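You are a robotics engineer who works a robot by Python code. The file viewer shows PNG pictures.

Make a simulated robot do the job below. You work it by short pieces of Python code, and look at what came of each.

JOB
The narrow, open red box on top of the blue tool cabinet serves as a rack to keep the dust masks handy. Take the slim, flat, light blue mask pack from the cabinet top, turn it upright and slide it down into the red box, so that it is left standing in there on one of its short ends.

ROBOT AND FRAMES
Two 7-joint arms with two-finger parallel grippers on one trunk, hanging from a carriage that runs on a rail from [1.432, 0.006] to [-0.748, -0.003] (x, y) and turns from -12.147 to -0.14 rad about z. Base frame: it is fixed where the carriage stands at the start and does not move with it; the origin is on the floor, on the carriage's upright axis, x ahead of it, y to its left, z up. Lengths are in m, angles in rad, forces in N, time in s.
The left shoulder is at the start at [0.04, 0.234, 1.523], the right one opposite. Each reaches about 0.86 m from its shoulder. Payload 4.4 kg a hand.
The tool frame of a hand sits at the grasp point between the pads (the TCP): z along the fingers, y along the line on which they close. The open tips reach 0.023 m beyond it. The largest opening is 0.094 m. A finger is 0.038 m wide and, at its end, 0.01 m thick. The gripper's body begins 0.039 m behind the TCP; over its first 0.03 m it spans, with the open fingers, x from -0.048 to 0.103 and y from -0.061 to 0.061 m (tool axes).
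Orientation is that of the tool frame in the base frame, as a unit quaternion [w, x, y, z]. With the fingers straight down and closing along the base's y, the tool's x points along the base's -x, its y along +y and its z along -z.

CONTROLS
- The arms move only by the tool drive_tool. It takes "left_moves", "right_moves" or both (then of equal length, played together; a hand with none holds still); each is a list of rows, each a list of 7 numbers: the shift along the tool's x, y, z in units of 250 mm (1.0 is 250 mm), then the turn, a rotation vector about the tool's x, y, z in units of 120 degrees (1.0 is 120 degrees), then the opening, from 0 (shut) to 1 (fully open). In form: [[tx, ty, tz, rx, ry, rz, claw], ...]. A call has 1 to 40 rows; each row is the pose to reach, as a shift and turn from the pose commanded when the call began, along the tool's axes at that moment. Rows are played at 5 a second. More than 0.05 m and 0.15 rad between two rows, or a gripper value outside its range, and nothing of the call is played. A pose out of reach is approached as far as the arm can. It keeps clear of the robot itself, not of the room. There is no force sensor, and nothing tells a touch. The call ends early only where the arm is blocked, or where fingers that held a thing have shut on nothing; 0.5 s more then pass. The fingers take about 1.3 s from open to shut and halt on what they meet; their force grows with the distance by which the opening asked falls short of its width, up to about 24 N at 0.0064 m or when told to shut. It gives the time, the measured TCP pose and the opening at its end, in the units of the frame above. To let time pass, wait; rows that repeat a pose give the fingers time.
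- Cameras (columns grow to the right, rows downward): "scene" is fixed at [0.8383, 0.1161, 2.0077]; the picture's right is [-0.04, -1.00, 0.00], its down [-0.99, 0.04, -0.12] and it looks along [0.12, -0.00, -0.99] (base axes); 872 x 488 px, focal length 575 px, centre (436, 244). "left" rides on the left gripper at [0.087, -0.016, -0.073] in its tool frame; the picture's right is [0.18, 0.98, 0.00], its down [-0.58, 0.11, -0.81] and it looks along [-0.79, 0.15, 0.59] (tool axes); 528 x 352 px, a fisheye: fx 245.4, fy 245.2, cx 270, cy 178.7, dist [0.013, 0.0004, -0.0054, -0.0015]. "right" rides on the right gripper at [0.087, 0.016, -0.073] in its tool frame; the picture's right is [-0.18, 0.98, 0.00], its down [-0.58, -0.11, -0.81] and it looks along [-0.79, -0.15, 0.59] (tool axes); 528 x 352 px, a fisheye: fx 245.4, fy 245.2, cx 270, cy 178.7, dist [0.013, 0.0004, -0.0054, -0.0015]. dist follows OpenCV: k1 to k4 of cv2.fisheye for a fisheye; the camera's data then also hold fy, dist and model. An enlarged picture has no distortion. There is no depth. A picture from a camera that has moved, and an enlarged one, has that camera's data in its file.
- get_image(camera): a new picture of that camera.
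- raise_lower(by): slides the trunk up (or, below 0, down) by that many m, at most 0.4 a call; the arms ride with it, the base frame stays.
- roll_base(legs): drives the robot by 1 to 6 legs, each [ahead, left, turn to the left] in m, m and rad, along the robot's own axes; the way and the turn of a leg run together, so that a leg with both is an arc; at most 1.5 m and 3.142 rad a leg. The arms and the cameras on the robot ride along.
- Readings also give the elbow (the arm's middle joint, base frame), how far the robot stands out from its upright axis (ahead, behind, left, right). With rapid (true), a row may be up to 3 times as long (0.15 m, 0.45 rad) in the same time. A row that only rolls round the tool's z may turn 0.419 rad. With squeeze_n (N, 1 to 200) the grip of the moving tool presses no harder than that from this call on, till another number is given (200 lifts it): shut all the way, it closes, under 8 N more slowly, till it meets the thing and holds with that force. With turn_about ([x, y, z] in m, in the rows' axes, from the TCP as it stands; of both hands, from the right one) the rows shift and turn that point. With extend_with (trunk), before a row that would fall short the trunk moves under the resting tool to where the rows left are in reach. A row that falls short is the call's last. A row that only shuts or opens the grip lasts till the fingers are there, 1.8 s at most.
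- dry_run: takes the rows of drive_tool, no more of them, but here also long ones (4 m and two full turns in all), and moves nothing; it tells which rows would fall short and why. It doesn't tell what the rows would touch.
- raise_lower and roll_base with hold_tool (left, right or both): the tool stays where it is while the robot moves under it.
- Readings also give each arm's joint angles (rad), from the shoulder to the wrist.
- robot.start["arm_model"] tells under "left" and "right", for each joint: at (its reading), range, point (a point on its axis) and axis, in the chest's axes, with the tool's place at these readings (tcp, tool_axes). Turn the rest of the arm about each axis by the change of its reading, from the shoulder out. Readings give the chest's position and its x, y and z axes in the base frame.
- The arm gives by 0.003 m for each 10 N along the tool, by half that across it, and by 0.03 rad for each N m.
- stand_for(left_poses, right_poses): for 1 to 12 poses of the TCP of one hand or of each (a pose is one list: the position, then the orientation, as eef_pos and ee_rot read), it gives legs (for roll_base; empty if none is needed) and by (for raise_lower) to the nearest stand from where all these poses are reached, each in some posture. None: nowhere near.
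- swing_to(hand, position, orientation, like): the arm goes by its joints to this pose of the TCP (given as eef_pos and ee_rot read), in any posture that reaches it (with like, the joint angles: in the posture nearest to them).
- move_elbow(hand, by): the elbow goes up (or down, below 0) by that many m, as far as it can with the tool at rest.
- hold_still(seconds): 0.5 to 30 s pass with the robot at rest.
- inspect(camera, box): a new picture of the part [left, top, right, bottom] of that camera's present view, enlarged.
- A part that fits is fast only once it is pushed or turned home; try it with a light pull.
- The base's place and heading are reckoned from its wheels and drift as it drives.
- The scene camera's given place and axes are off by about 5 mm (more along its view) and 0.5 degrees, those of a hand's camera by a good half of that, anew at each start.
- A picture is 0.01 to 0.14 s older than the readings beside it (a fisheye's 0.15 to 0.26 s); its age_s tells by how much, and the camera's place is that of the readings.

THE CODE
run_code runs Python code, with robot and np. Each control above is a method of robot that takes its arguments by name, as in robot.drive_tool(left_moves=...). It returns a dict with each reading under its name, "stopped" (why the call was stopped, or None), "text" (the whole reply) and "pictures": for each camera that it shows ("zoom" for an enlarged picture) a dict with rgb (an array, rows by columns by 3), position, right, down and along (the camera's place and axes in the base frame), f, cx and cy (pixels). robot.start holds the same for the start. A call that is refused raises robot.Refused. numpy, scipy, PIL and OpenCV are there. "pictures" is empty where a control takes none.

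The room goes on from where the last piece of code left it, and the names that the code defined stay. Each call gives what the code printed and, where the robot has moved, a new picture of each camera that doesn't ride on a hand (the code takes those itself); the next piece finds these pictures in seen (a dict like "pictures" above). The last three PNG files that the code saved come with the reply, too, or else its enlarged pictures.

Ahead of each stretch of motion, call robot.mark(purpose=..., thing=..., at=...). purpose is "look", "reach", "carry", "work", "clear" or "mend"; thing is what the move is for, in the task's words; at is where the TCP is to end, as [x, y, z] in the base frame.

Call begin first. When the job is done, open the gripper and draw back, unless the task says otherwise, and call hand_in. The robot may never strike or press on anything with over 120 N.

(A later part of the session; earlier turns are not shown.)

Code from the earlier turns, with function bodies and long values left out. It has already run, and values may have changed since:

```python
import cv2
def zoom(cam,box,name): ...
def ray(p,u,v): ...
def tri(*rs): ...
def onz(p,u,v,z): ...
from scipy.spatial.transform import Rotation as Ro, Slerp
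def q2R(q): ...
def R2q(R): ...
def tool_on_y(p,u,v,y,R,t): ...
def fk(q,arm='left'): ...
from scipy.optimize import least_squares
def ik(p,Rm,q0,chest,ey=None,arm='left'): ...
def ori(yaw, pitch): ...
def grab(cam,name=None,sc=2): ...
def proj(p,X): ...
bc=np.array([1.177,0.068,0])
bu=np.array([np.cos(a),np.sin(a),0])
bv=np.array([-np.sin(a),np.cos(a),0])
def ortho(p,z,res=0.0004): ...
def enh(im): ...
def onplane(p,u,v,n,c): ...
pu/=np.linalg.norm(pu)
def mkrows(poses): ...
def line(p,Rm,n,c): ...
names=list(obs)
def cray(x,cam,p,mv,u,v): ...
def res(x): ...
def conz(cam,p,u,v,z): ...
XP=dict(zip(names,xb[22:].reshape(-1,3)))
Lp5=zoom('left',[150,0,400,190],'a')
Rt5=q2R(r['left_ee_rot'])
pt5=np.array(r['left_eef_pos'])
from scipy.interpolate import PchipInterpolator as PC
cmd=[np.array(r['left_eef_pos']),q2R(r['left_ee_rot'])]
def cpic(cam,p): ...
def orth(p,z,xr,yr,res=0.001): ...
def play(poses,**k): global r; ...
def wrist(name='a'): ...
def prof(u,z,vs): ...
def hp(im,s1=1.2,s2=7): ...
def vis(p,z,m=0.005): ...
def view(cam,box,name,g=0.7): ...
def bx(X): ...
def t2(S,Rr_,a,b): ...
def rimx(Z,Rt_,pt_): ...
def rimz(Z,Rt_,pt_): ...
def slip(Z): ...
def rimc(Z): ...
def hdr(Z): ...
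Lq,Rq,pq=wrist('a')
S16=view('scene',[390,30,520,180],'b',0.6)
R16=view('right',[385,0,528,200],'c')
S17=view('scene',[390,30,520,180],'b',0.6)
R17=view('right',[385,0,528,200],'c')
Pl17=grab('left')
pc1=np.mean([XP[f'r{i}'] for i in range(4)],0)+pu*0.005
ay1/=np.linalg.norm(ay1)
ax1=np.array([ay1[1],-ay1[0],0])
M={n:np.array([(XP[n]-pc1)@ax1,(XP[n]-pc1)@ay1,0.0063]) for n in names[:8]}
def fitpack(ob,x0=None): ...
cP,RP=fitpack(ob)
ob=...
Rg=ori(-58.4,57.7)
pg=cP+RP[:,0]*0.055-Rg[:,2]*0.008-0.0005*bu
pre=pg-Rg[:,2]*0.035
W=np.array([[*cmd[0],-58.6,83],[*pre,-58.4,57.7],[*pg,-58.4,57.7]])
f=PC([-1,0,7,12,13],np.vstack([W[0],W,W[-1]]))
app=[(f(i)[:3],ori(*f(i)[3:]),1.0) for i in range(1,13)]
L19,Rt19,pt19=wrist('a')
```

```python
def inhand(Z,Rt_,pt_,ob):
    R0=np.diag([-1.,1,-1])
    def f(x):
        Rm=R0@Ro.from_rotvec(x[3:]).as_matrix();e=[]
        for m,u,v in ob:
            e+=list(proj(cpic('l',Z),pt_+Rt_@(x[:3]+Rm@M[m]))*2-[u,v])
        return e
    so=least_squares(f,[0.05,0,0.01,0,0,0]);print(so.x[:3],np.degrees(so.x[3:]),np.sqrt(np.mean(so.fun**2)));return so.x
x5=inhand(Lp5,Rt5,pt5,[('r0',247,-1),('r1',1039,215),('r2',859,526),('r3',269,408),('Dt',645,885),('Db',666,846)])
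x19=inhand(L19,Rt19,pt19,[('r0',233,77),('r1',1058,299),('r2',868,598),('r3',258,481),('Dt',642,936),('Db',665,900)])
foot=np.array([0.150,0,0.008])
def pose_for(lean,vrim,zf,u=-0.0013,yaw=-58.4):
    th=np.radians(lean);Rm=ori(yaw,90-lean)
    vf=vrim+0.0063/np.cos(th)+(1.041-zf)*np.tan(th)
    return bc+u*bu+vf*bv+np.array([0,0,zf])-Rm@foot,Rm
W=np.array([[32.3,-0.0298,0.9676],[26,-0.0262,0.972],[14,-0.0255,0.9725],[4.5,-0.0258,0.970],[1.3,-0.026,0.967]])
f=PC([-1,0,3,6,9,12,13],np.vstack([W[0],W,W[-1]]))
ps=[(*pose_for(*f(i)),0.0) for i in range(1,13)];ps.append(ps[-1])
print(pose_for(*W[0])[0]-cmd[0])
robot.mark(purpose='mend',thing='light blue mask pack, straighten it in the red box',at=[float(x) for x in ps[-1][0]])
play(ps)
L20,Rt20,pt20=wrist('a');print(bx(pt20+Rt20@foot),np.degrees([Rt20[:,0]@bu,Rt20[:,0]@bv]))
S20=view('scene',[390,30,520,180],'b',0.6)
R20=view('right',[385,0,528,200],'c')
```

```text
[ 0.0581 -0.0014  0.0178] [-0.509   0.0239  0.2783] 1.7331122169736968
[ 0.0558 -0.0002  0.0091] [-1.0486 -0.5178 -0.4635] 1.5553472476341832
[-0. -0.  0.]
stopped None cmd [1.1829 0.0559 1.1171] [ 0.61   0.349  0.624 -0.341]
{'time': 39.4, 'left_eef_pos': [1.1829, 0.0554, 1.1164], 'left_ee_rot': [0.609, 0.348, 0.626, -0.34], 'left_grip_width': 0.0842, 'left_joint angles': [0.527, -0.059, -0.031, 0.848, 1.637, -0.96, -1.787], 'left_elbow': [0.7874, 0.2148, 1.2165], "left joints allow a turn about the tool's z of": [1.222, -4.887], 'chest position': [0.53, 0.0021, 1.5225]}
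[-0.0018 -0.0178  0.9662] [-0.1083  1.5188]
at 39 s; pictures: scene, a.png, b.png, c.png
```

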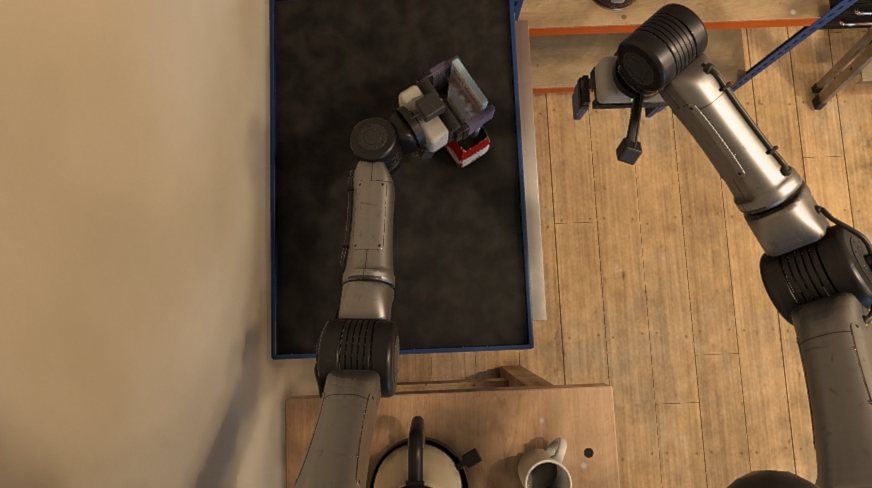

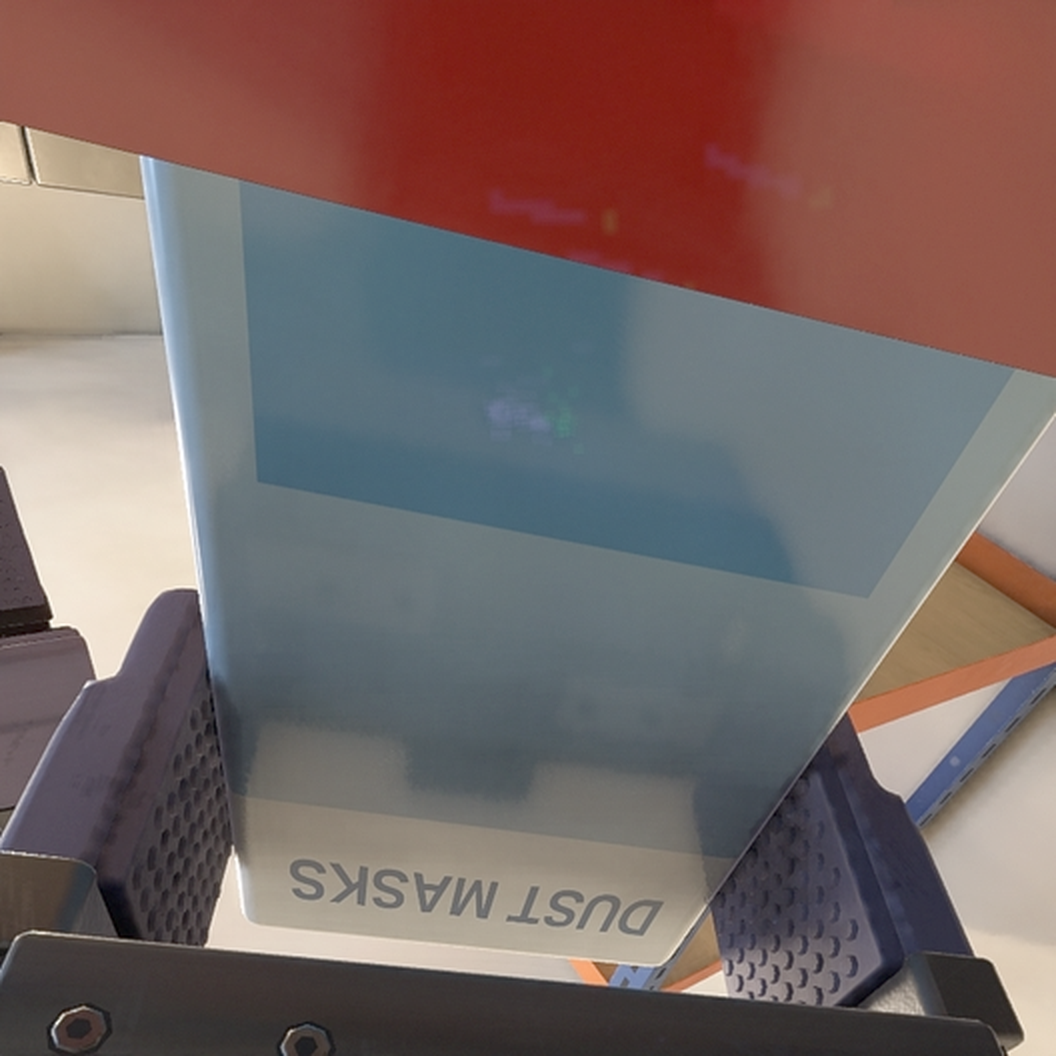

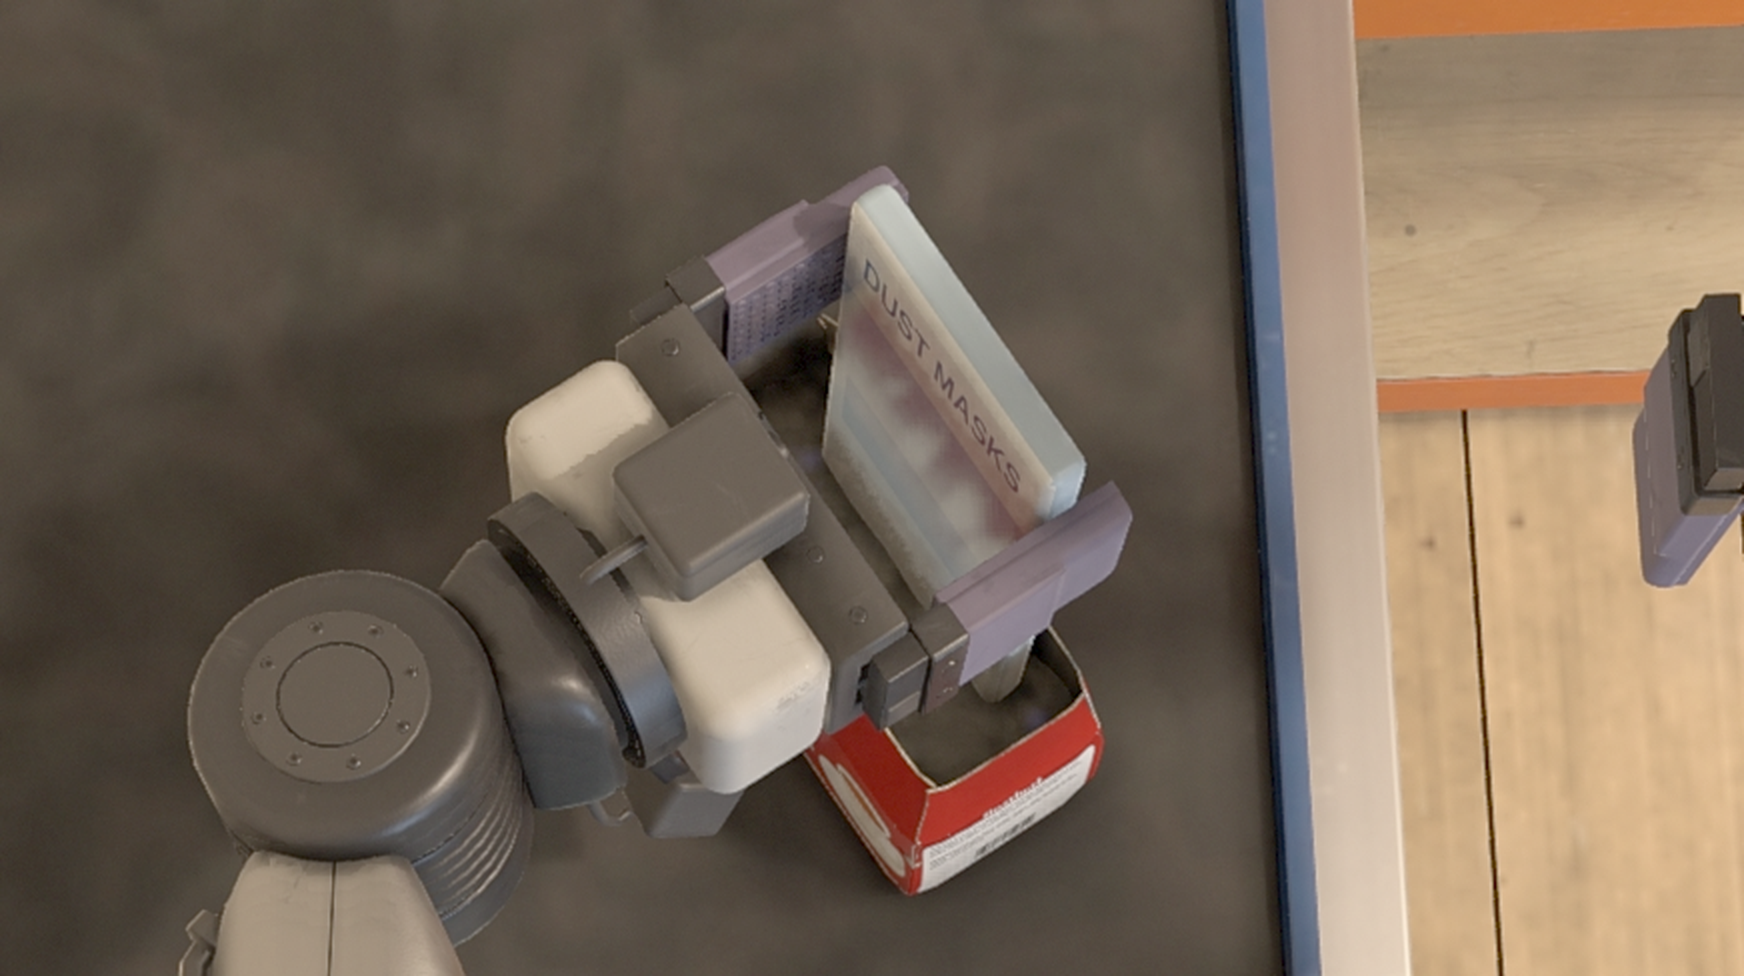

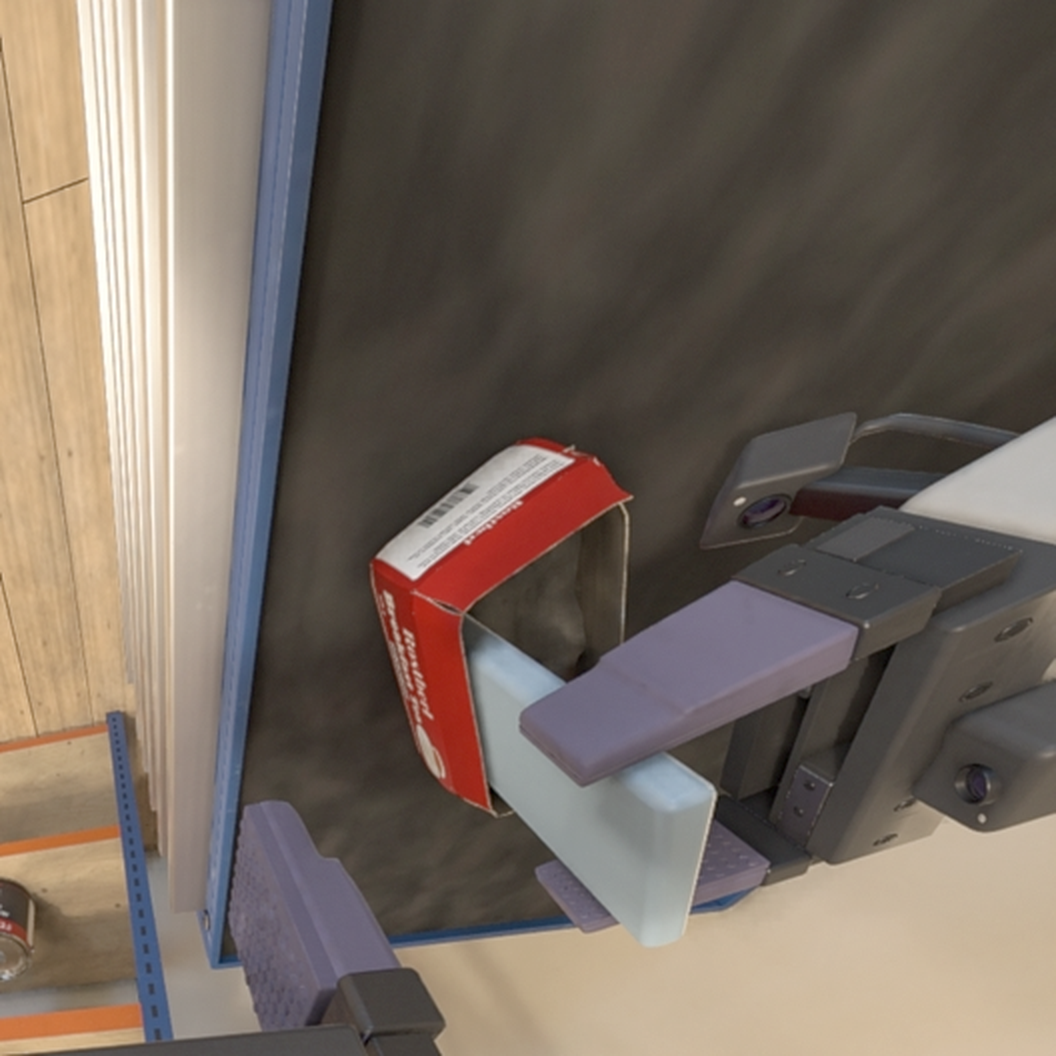

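```python
tg,Rm=pose_for(1.5,-0.027,0.961)
robot.mark(purpose='mend',thing='light blue mask pack, seat it on the bottom of the red box',at=[float(x) for x in tg])
ps=line(tg,Rm,5,0.0);ps.append(ps[-1])
play(ps,squeeze_n=5)
L21,Rt21,pt21=wrist('a');print(bx(pt21+Rt21@foot),np.degrees([Rt21[:,0]@bu,Rt21[:,0]@bv]))
S21=view('scene',[390,30,520,180],'b',0.6)
R21=view('right',[385,0,528,200],'c')
```

```text
stopped None cmd [1.1835 0.0549 1.1112] [ 0.609  0.349  0.625 -0.34 ]
{'time': 40.7, 'left_eef_pos': [1.1846, 0.0555, 1.1135], 'left_ee_rot': [0.61, 0.348, 0.627, -0.339], 'left_grip_width': 0.0852, 'left_joint angles': [0.538, -0.063, -0.023, 0.815, 1.648, -0.967, -1.815], 'left_elbow': [0.7893, 0.2105, 1.219], "left joints allow a turn about the tool's z of": [1.047, -4.887], 'chest position': [0.5303, 0.0021, 1.5226]}
[-0.0001 -0.0185  0.9633] [-0.0396  1.557 ]
at 41 s; pictures: scene, a.png, b.png, c.png
```

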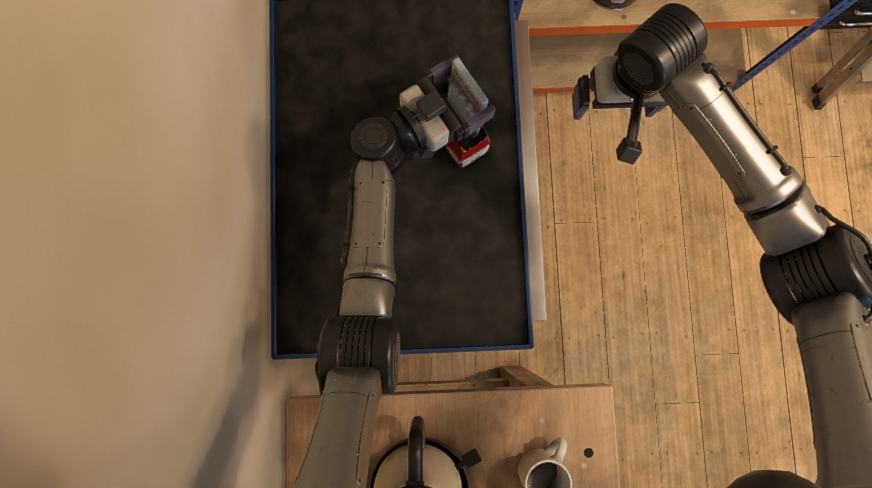

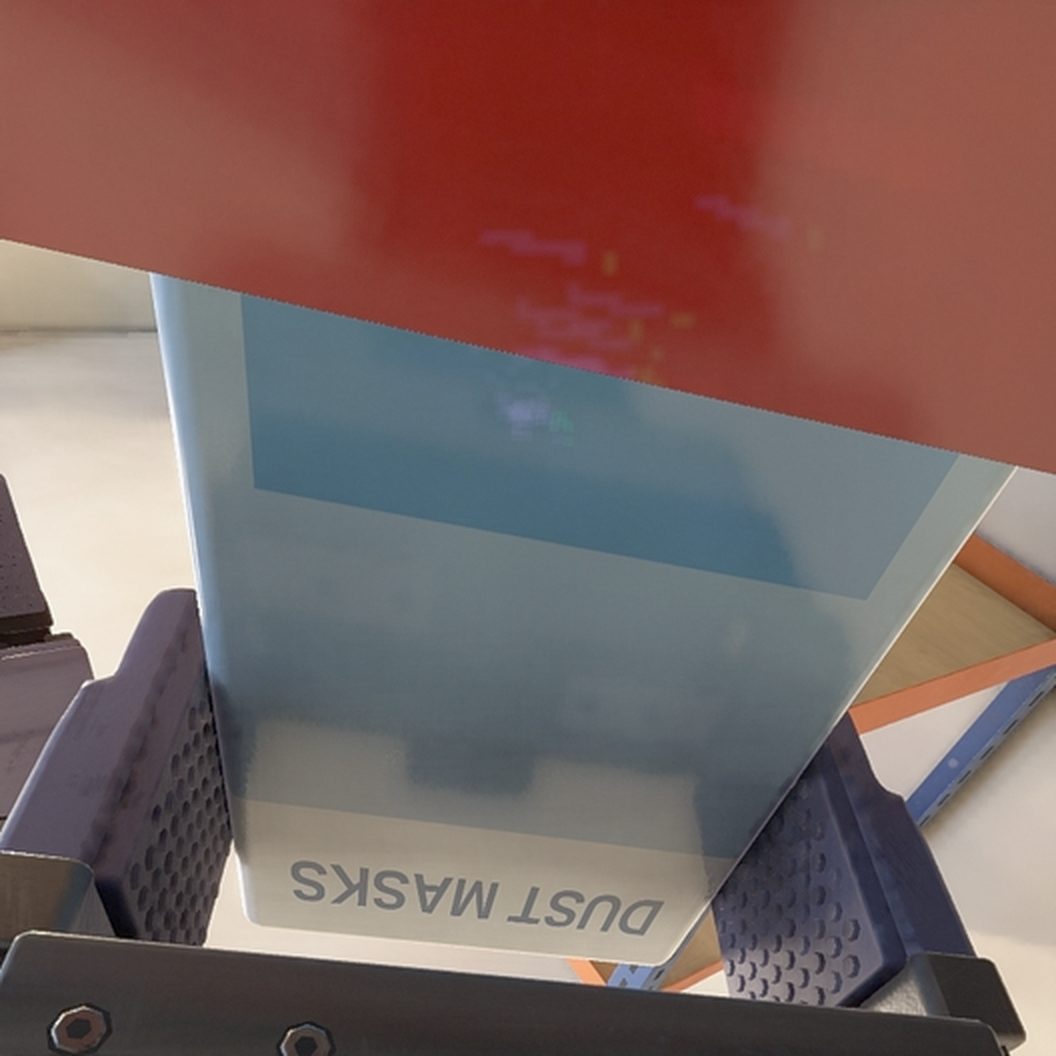

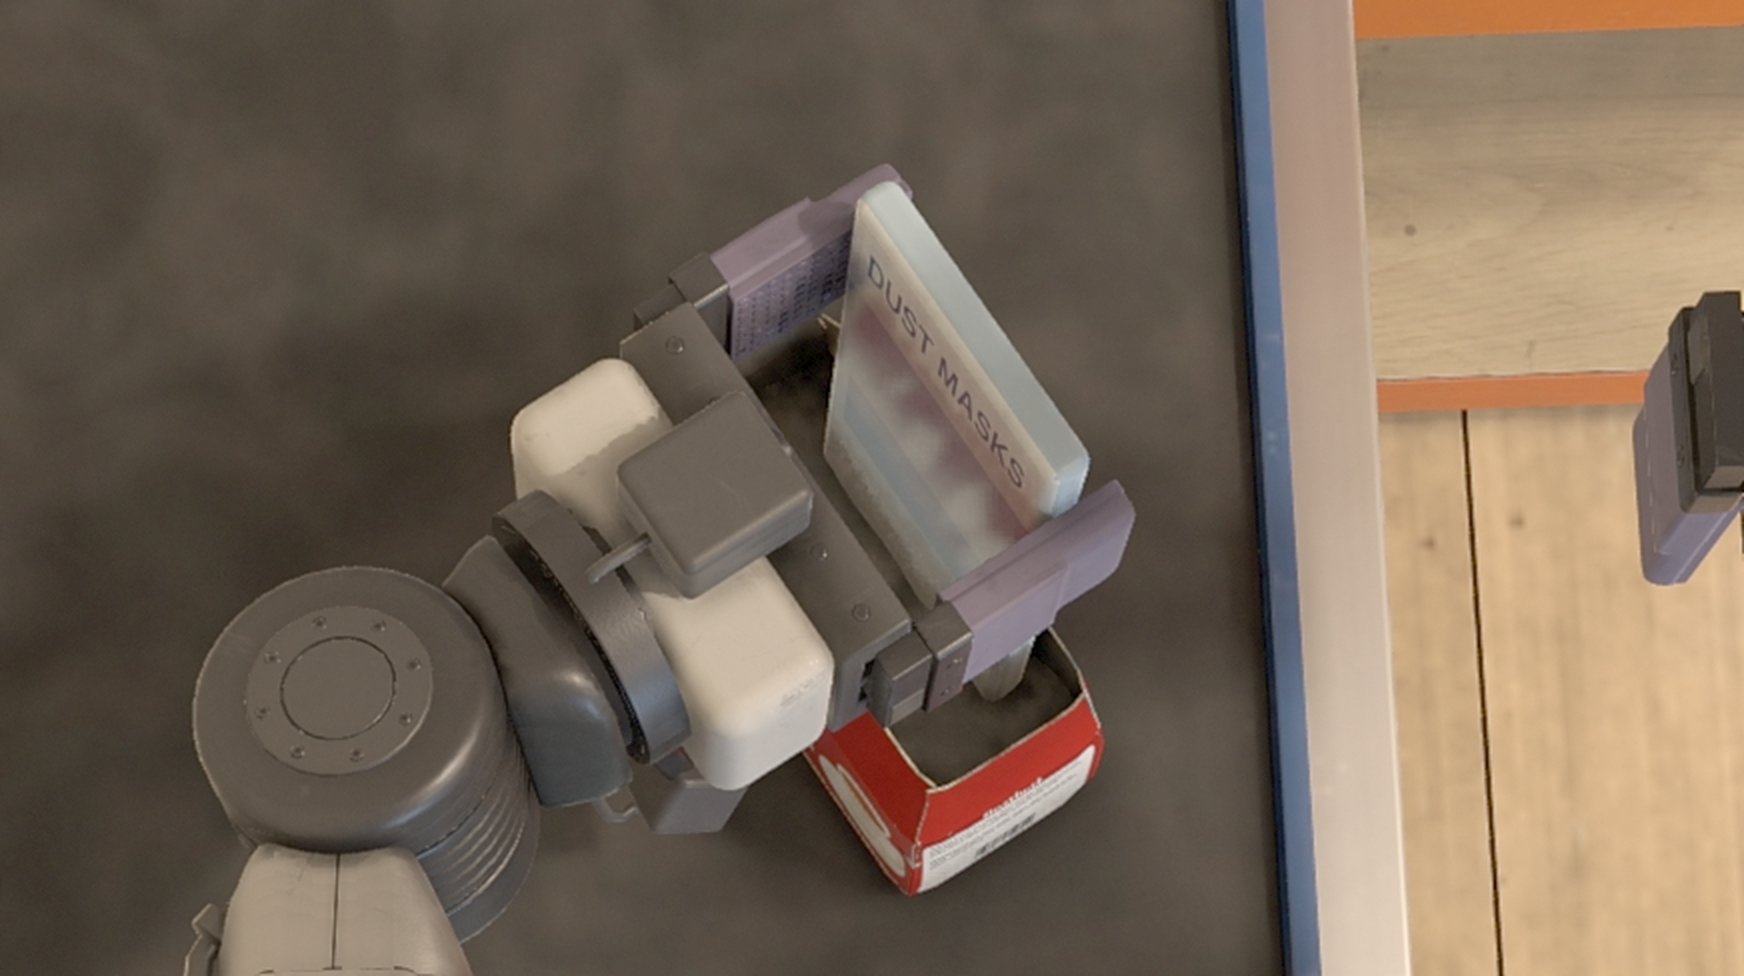

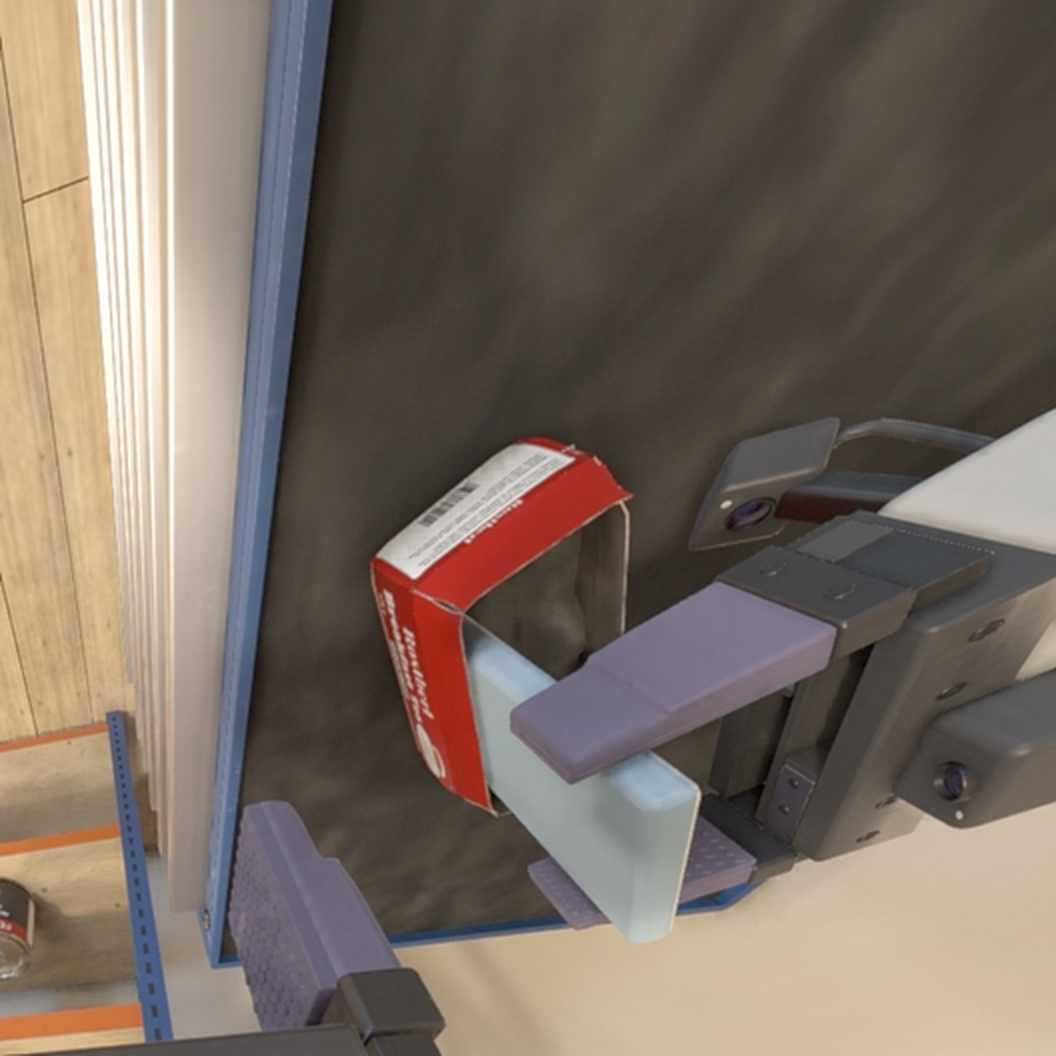

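```python
out=cmd[0]+0.10*bv+np.array([0,0,0.04])
robot.mark(purpose='clear',thing='light blue mask pack',at=[float(x) for x in out])
play([(cmd[0].copy(),cmd[1],1.0)])
S22=view('scene',[390,30,520,180],'b',0.6)
r=robot.hold_still(seconds=1.0)
L23,Rt23,pt23=wrist('a')
S23=view('scene',[390,30,520,180],'b',0.6)
R23=view('right',[385,0,528,200],'c')
```

```text
stopped None cmd [1.1835 0.0549 1.1112] [ 0.609  0.349  0.625 -0.34 ]
{'time': 41.5, 'left_eef_pos': [1.1847, 0.0563, 1.1098], 'left_ee_rot': [0.61, 0.348, 0.626, -0.34], 'left_grip_width': 0.0941, 'left_joint angles': [0.539, -0.065, -0.019, 0.803, 1.651, -0.969, -1.829], 'left_elbow': [0.7896, 0.2143, 1.2169], "left joints allow a turn about the tool's z of": [1.047, -4.887], 'chest position': [0.5301, 0.0021, 1.5225]}
at 43 s; pictures: scene, a.png, b.png, c.png
```

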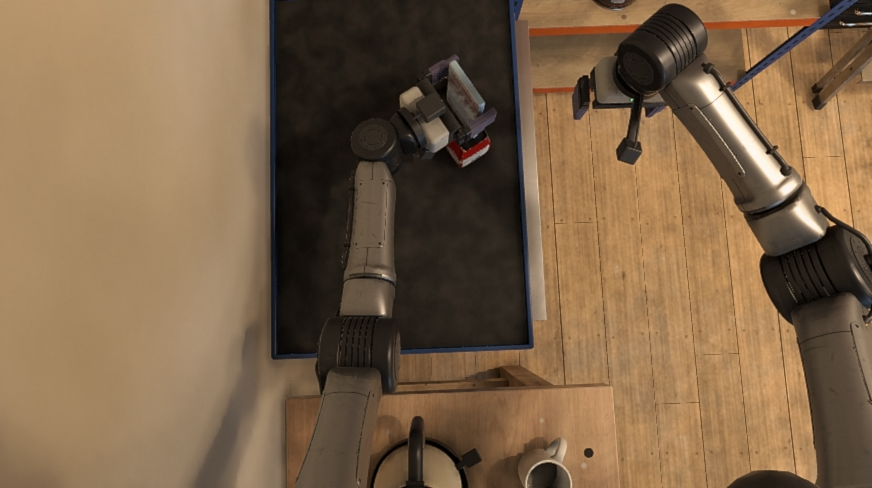

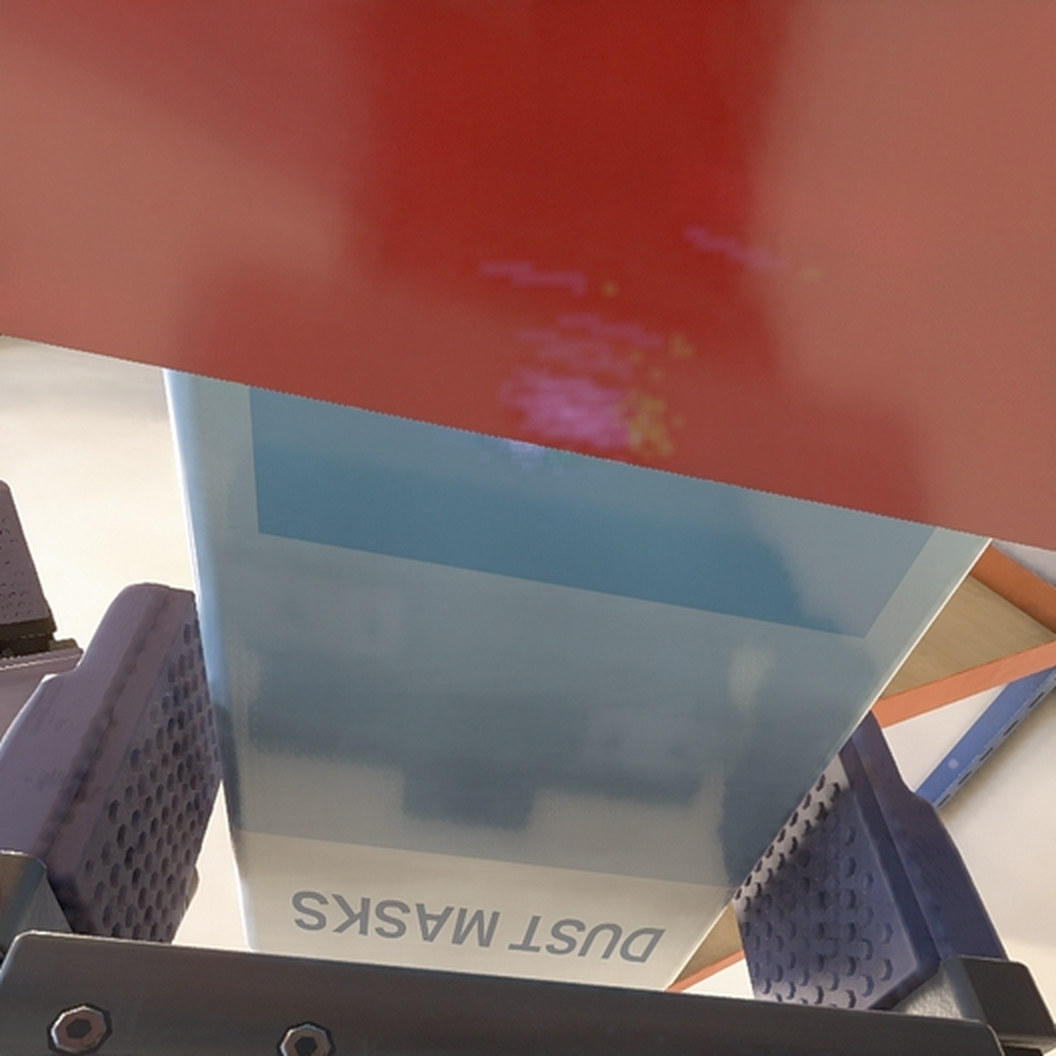

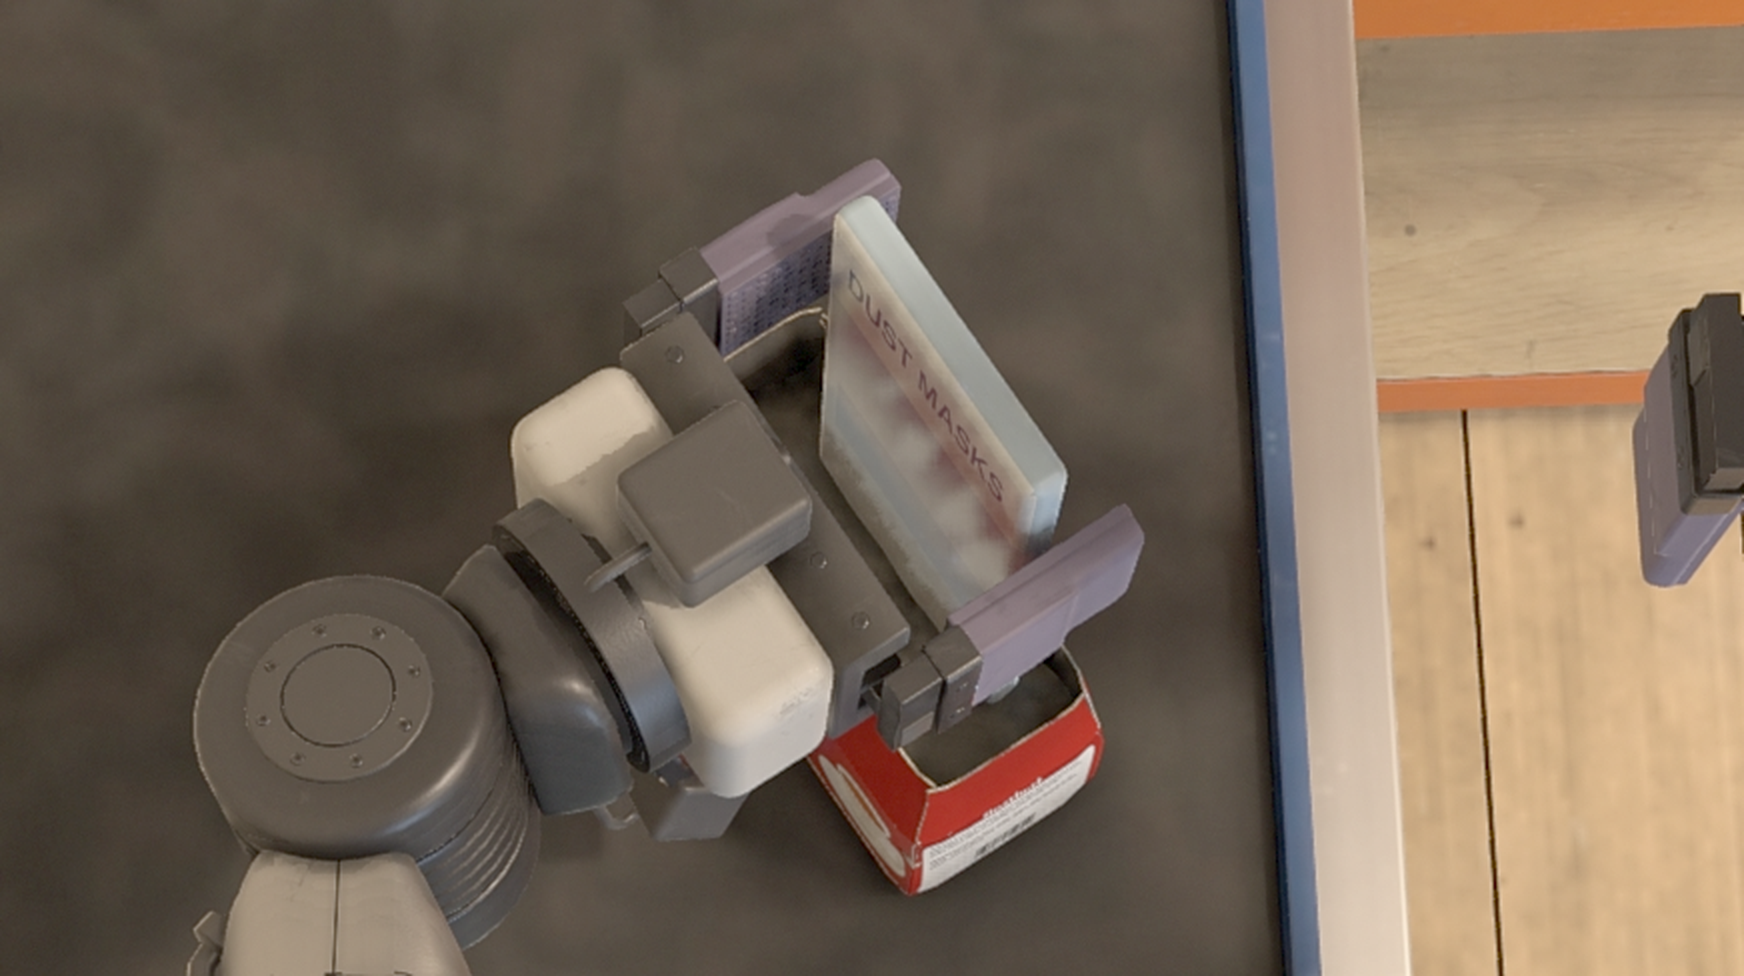

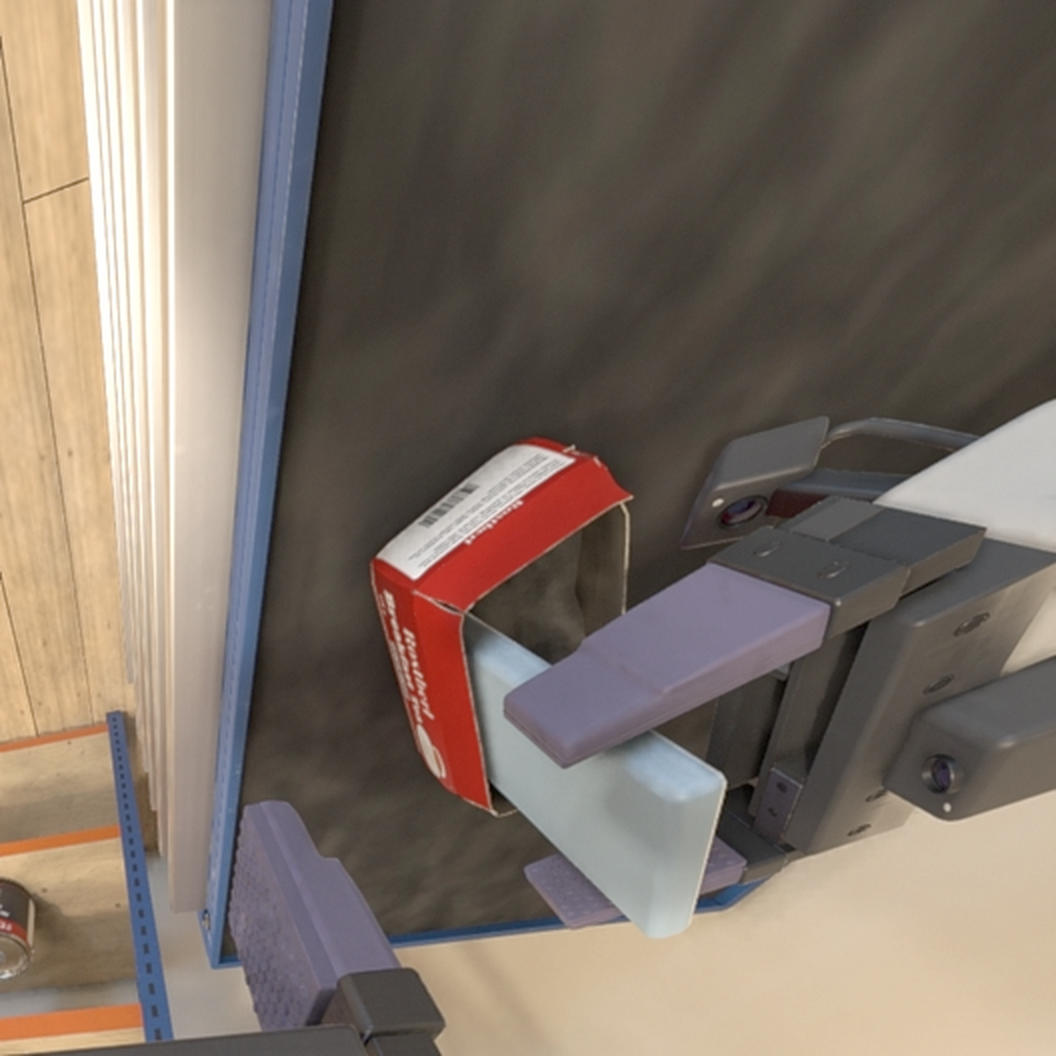

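```python
robot.mark(purpose='clear',thing='light blue mask pack',at=[float(x) for x in out])
play(line(out,cmd[1],9,1.0))
S24=view('scene',[390,30,520,180],'a',0.6)
R24=view('right',[385,0,528,200],'c')
r=robot.hold_still(seconds=3.0)
S25=view('scene',[390,30,520,180],'b',0.6)
R25=view('right',[385,0,528,200],'c')
for A_,B_ in ((S23,S24),(S24,S25)):
    print(cv2.phaseCorrelate(hp(A_['rgb'])[120:240,440:540],hp(B_['rgb'])[120:240,440:540]))
```

```text
stopped None cmd [1.1311 0.1401 1.1512] [ 0.609  0.349  0.625 -0.34 ]
{'time': 45.3, 'left_eef_pos': [1.1305, 0.1405, 1.1495], 'left_ee_rot': [0.609, 0.348, 0.628, -0.338], 'left_grip_width': 0.0941, 'left_joint angles': [0.326, 0.089, -0.014, 1.265, 1.613, -1.031, -1.529], 'left_elbow': [0.7202, 0.2716, 1.1797], "left joints allow a turn about the tool's z of": [1.396, -4.538], 'chest position': [0.5299, 0.0022, 1.5225]}
((0.06449489312357315, 0.018846057564275043), 0.9080814893245697)
((-0.031132740605301024, -0.02548002295662144), 0.9819899609088898)
at 48 s; pictures: scene, a.png, b.png, c.png
```

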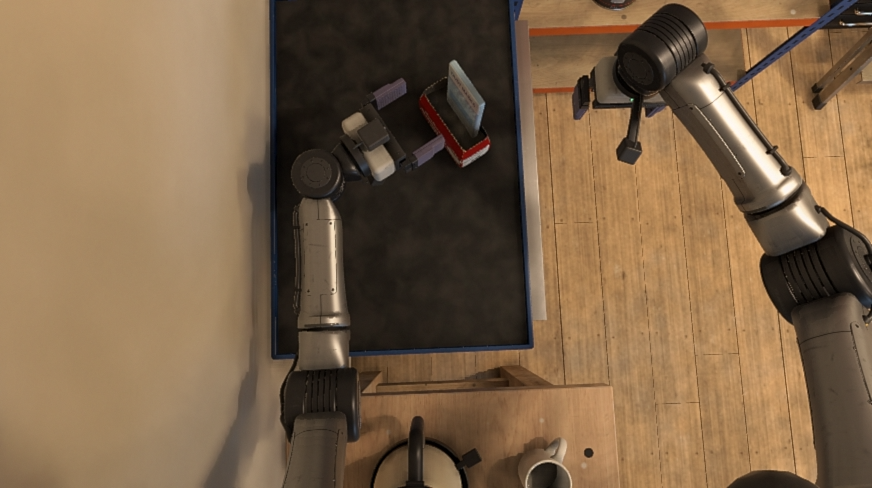

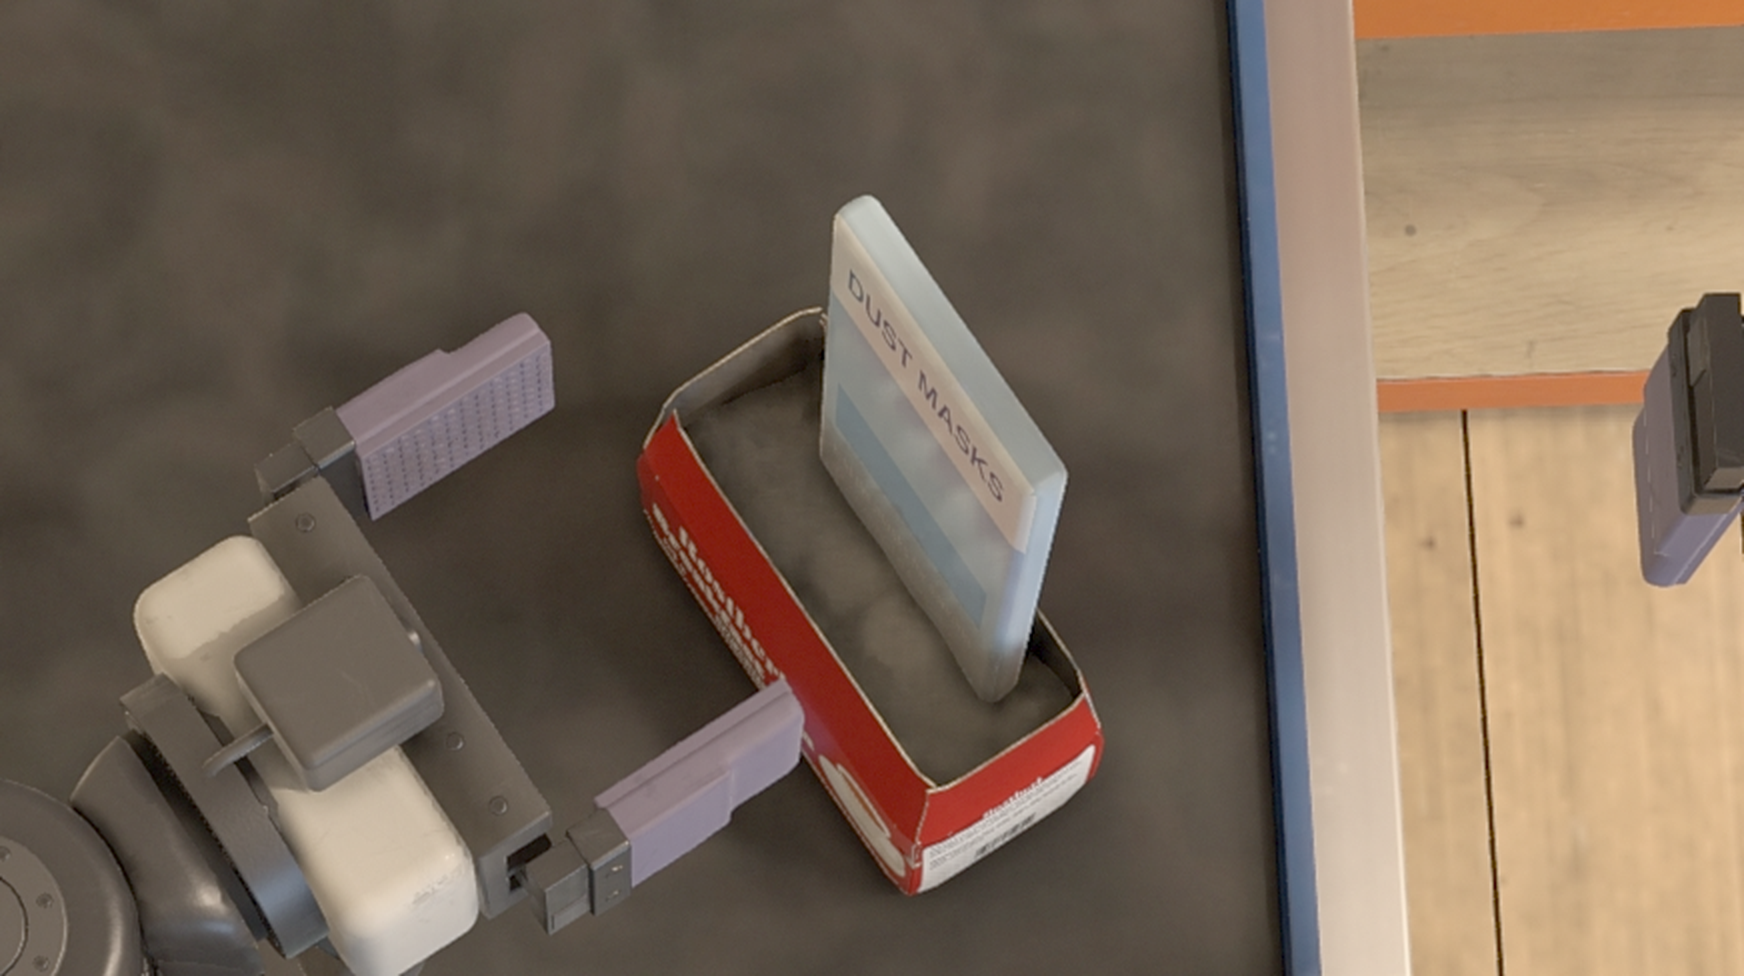

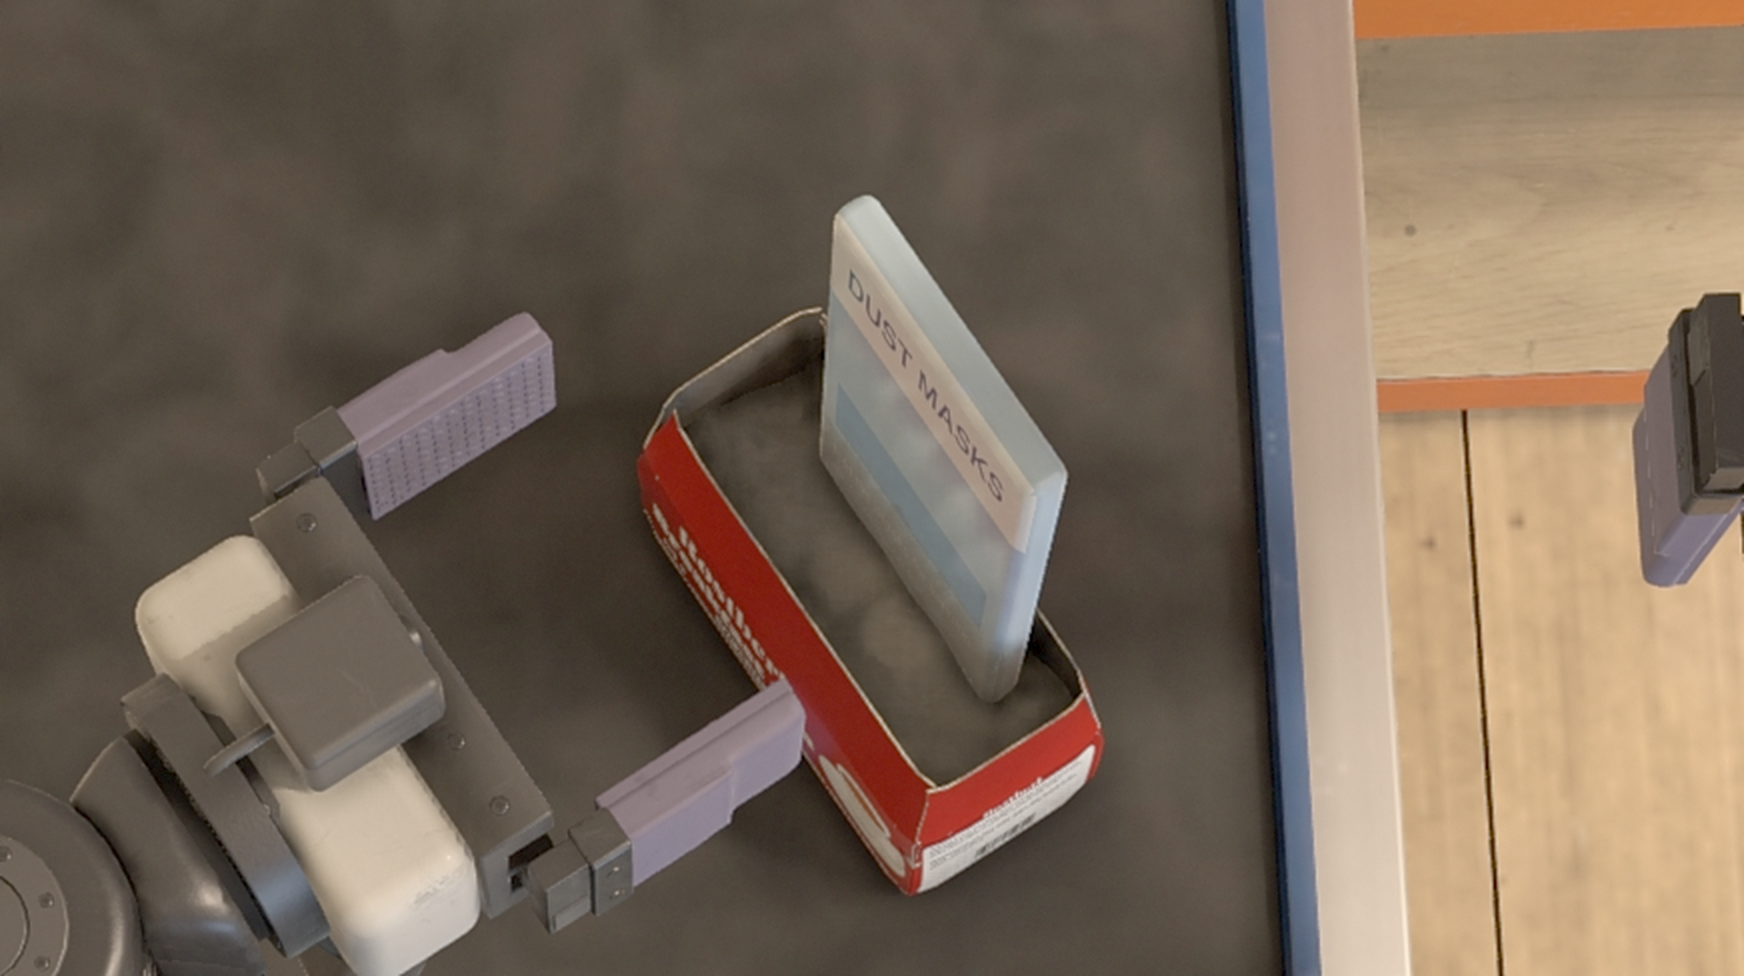

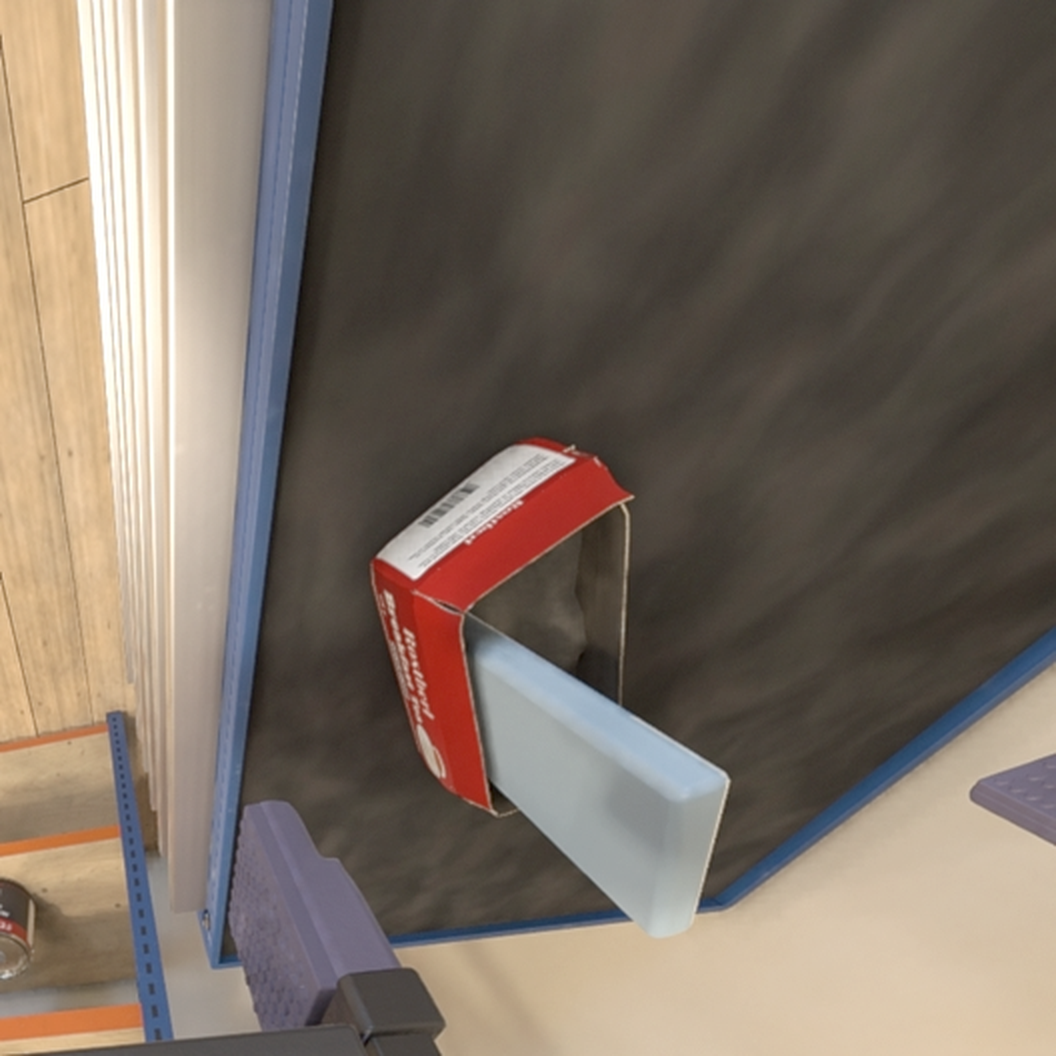

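Request:
hand_in()

```text
Handed in.
```

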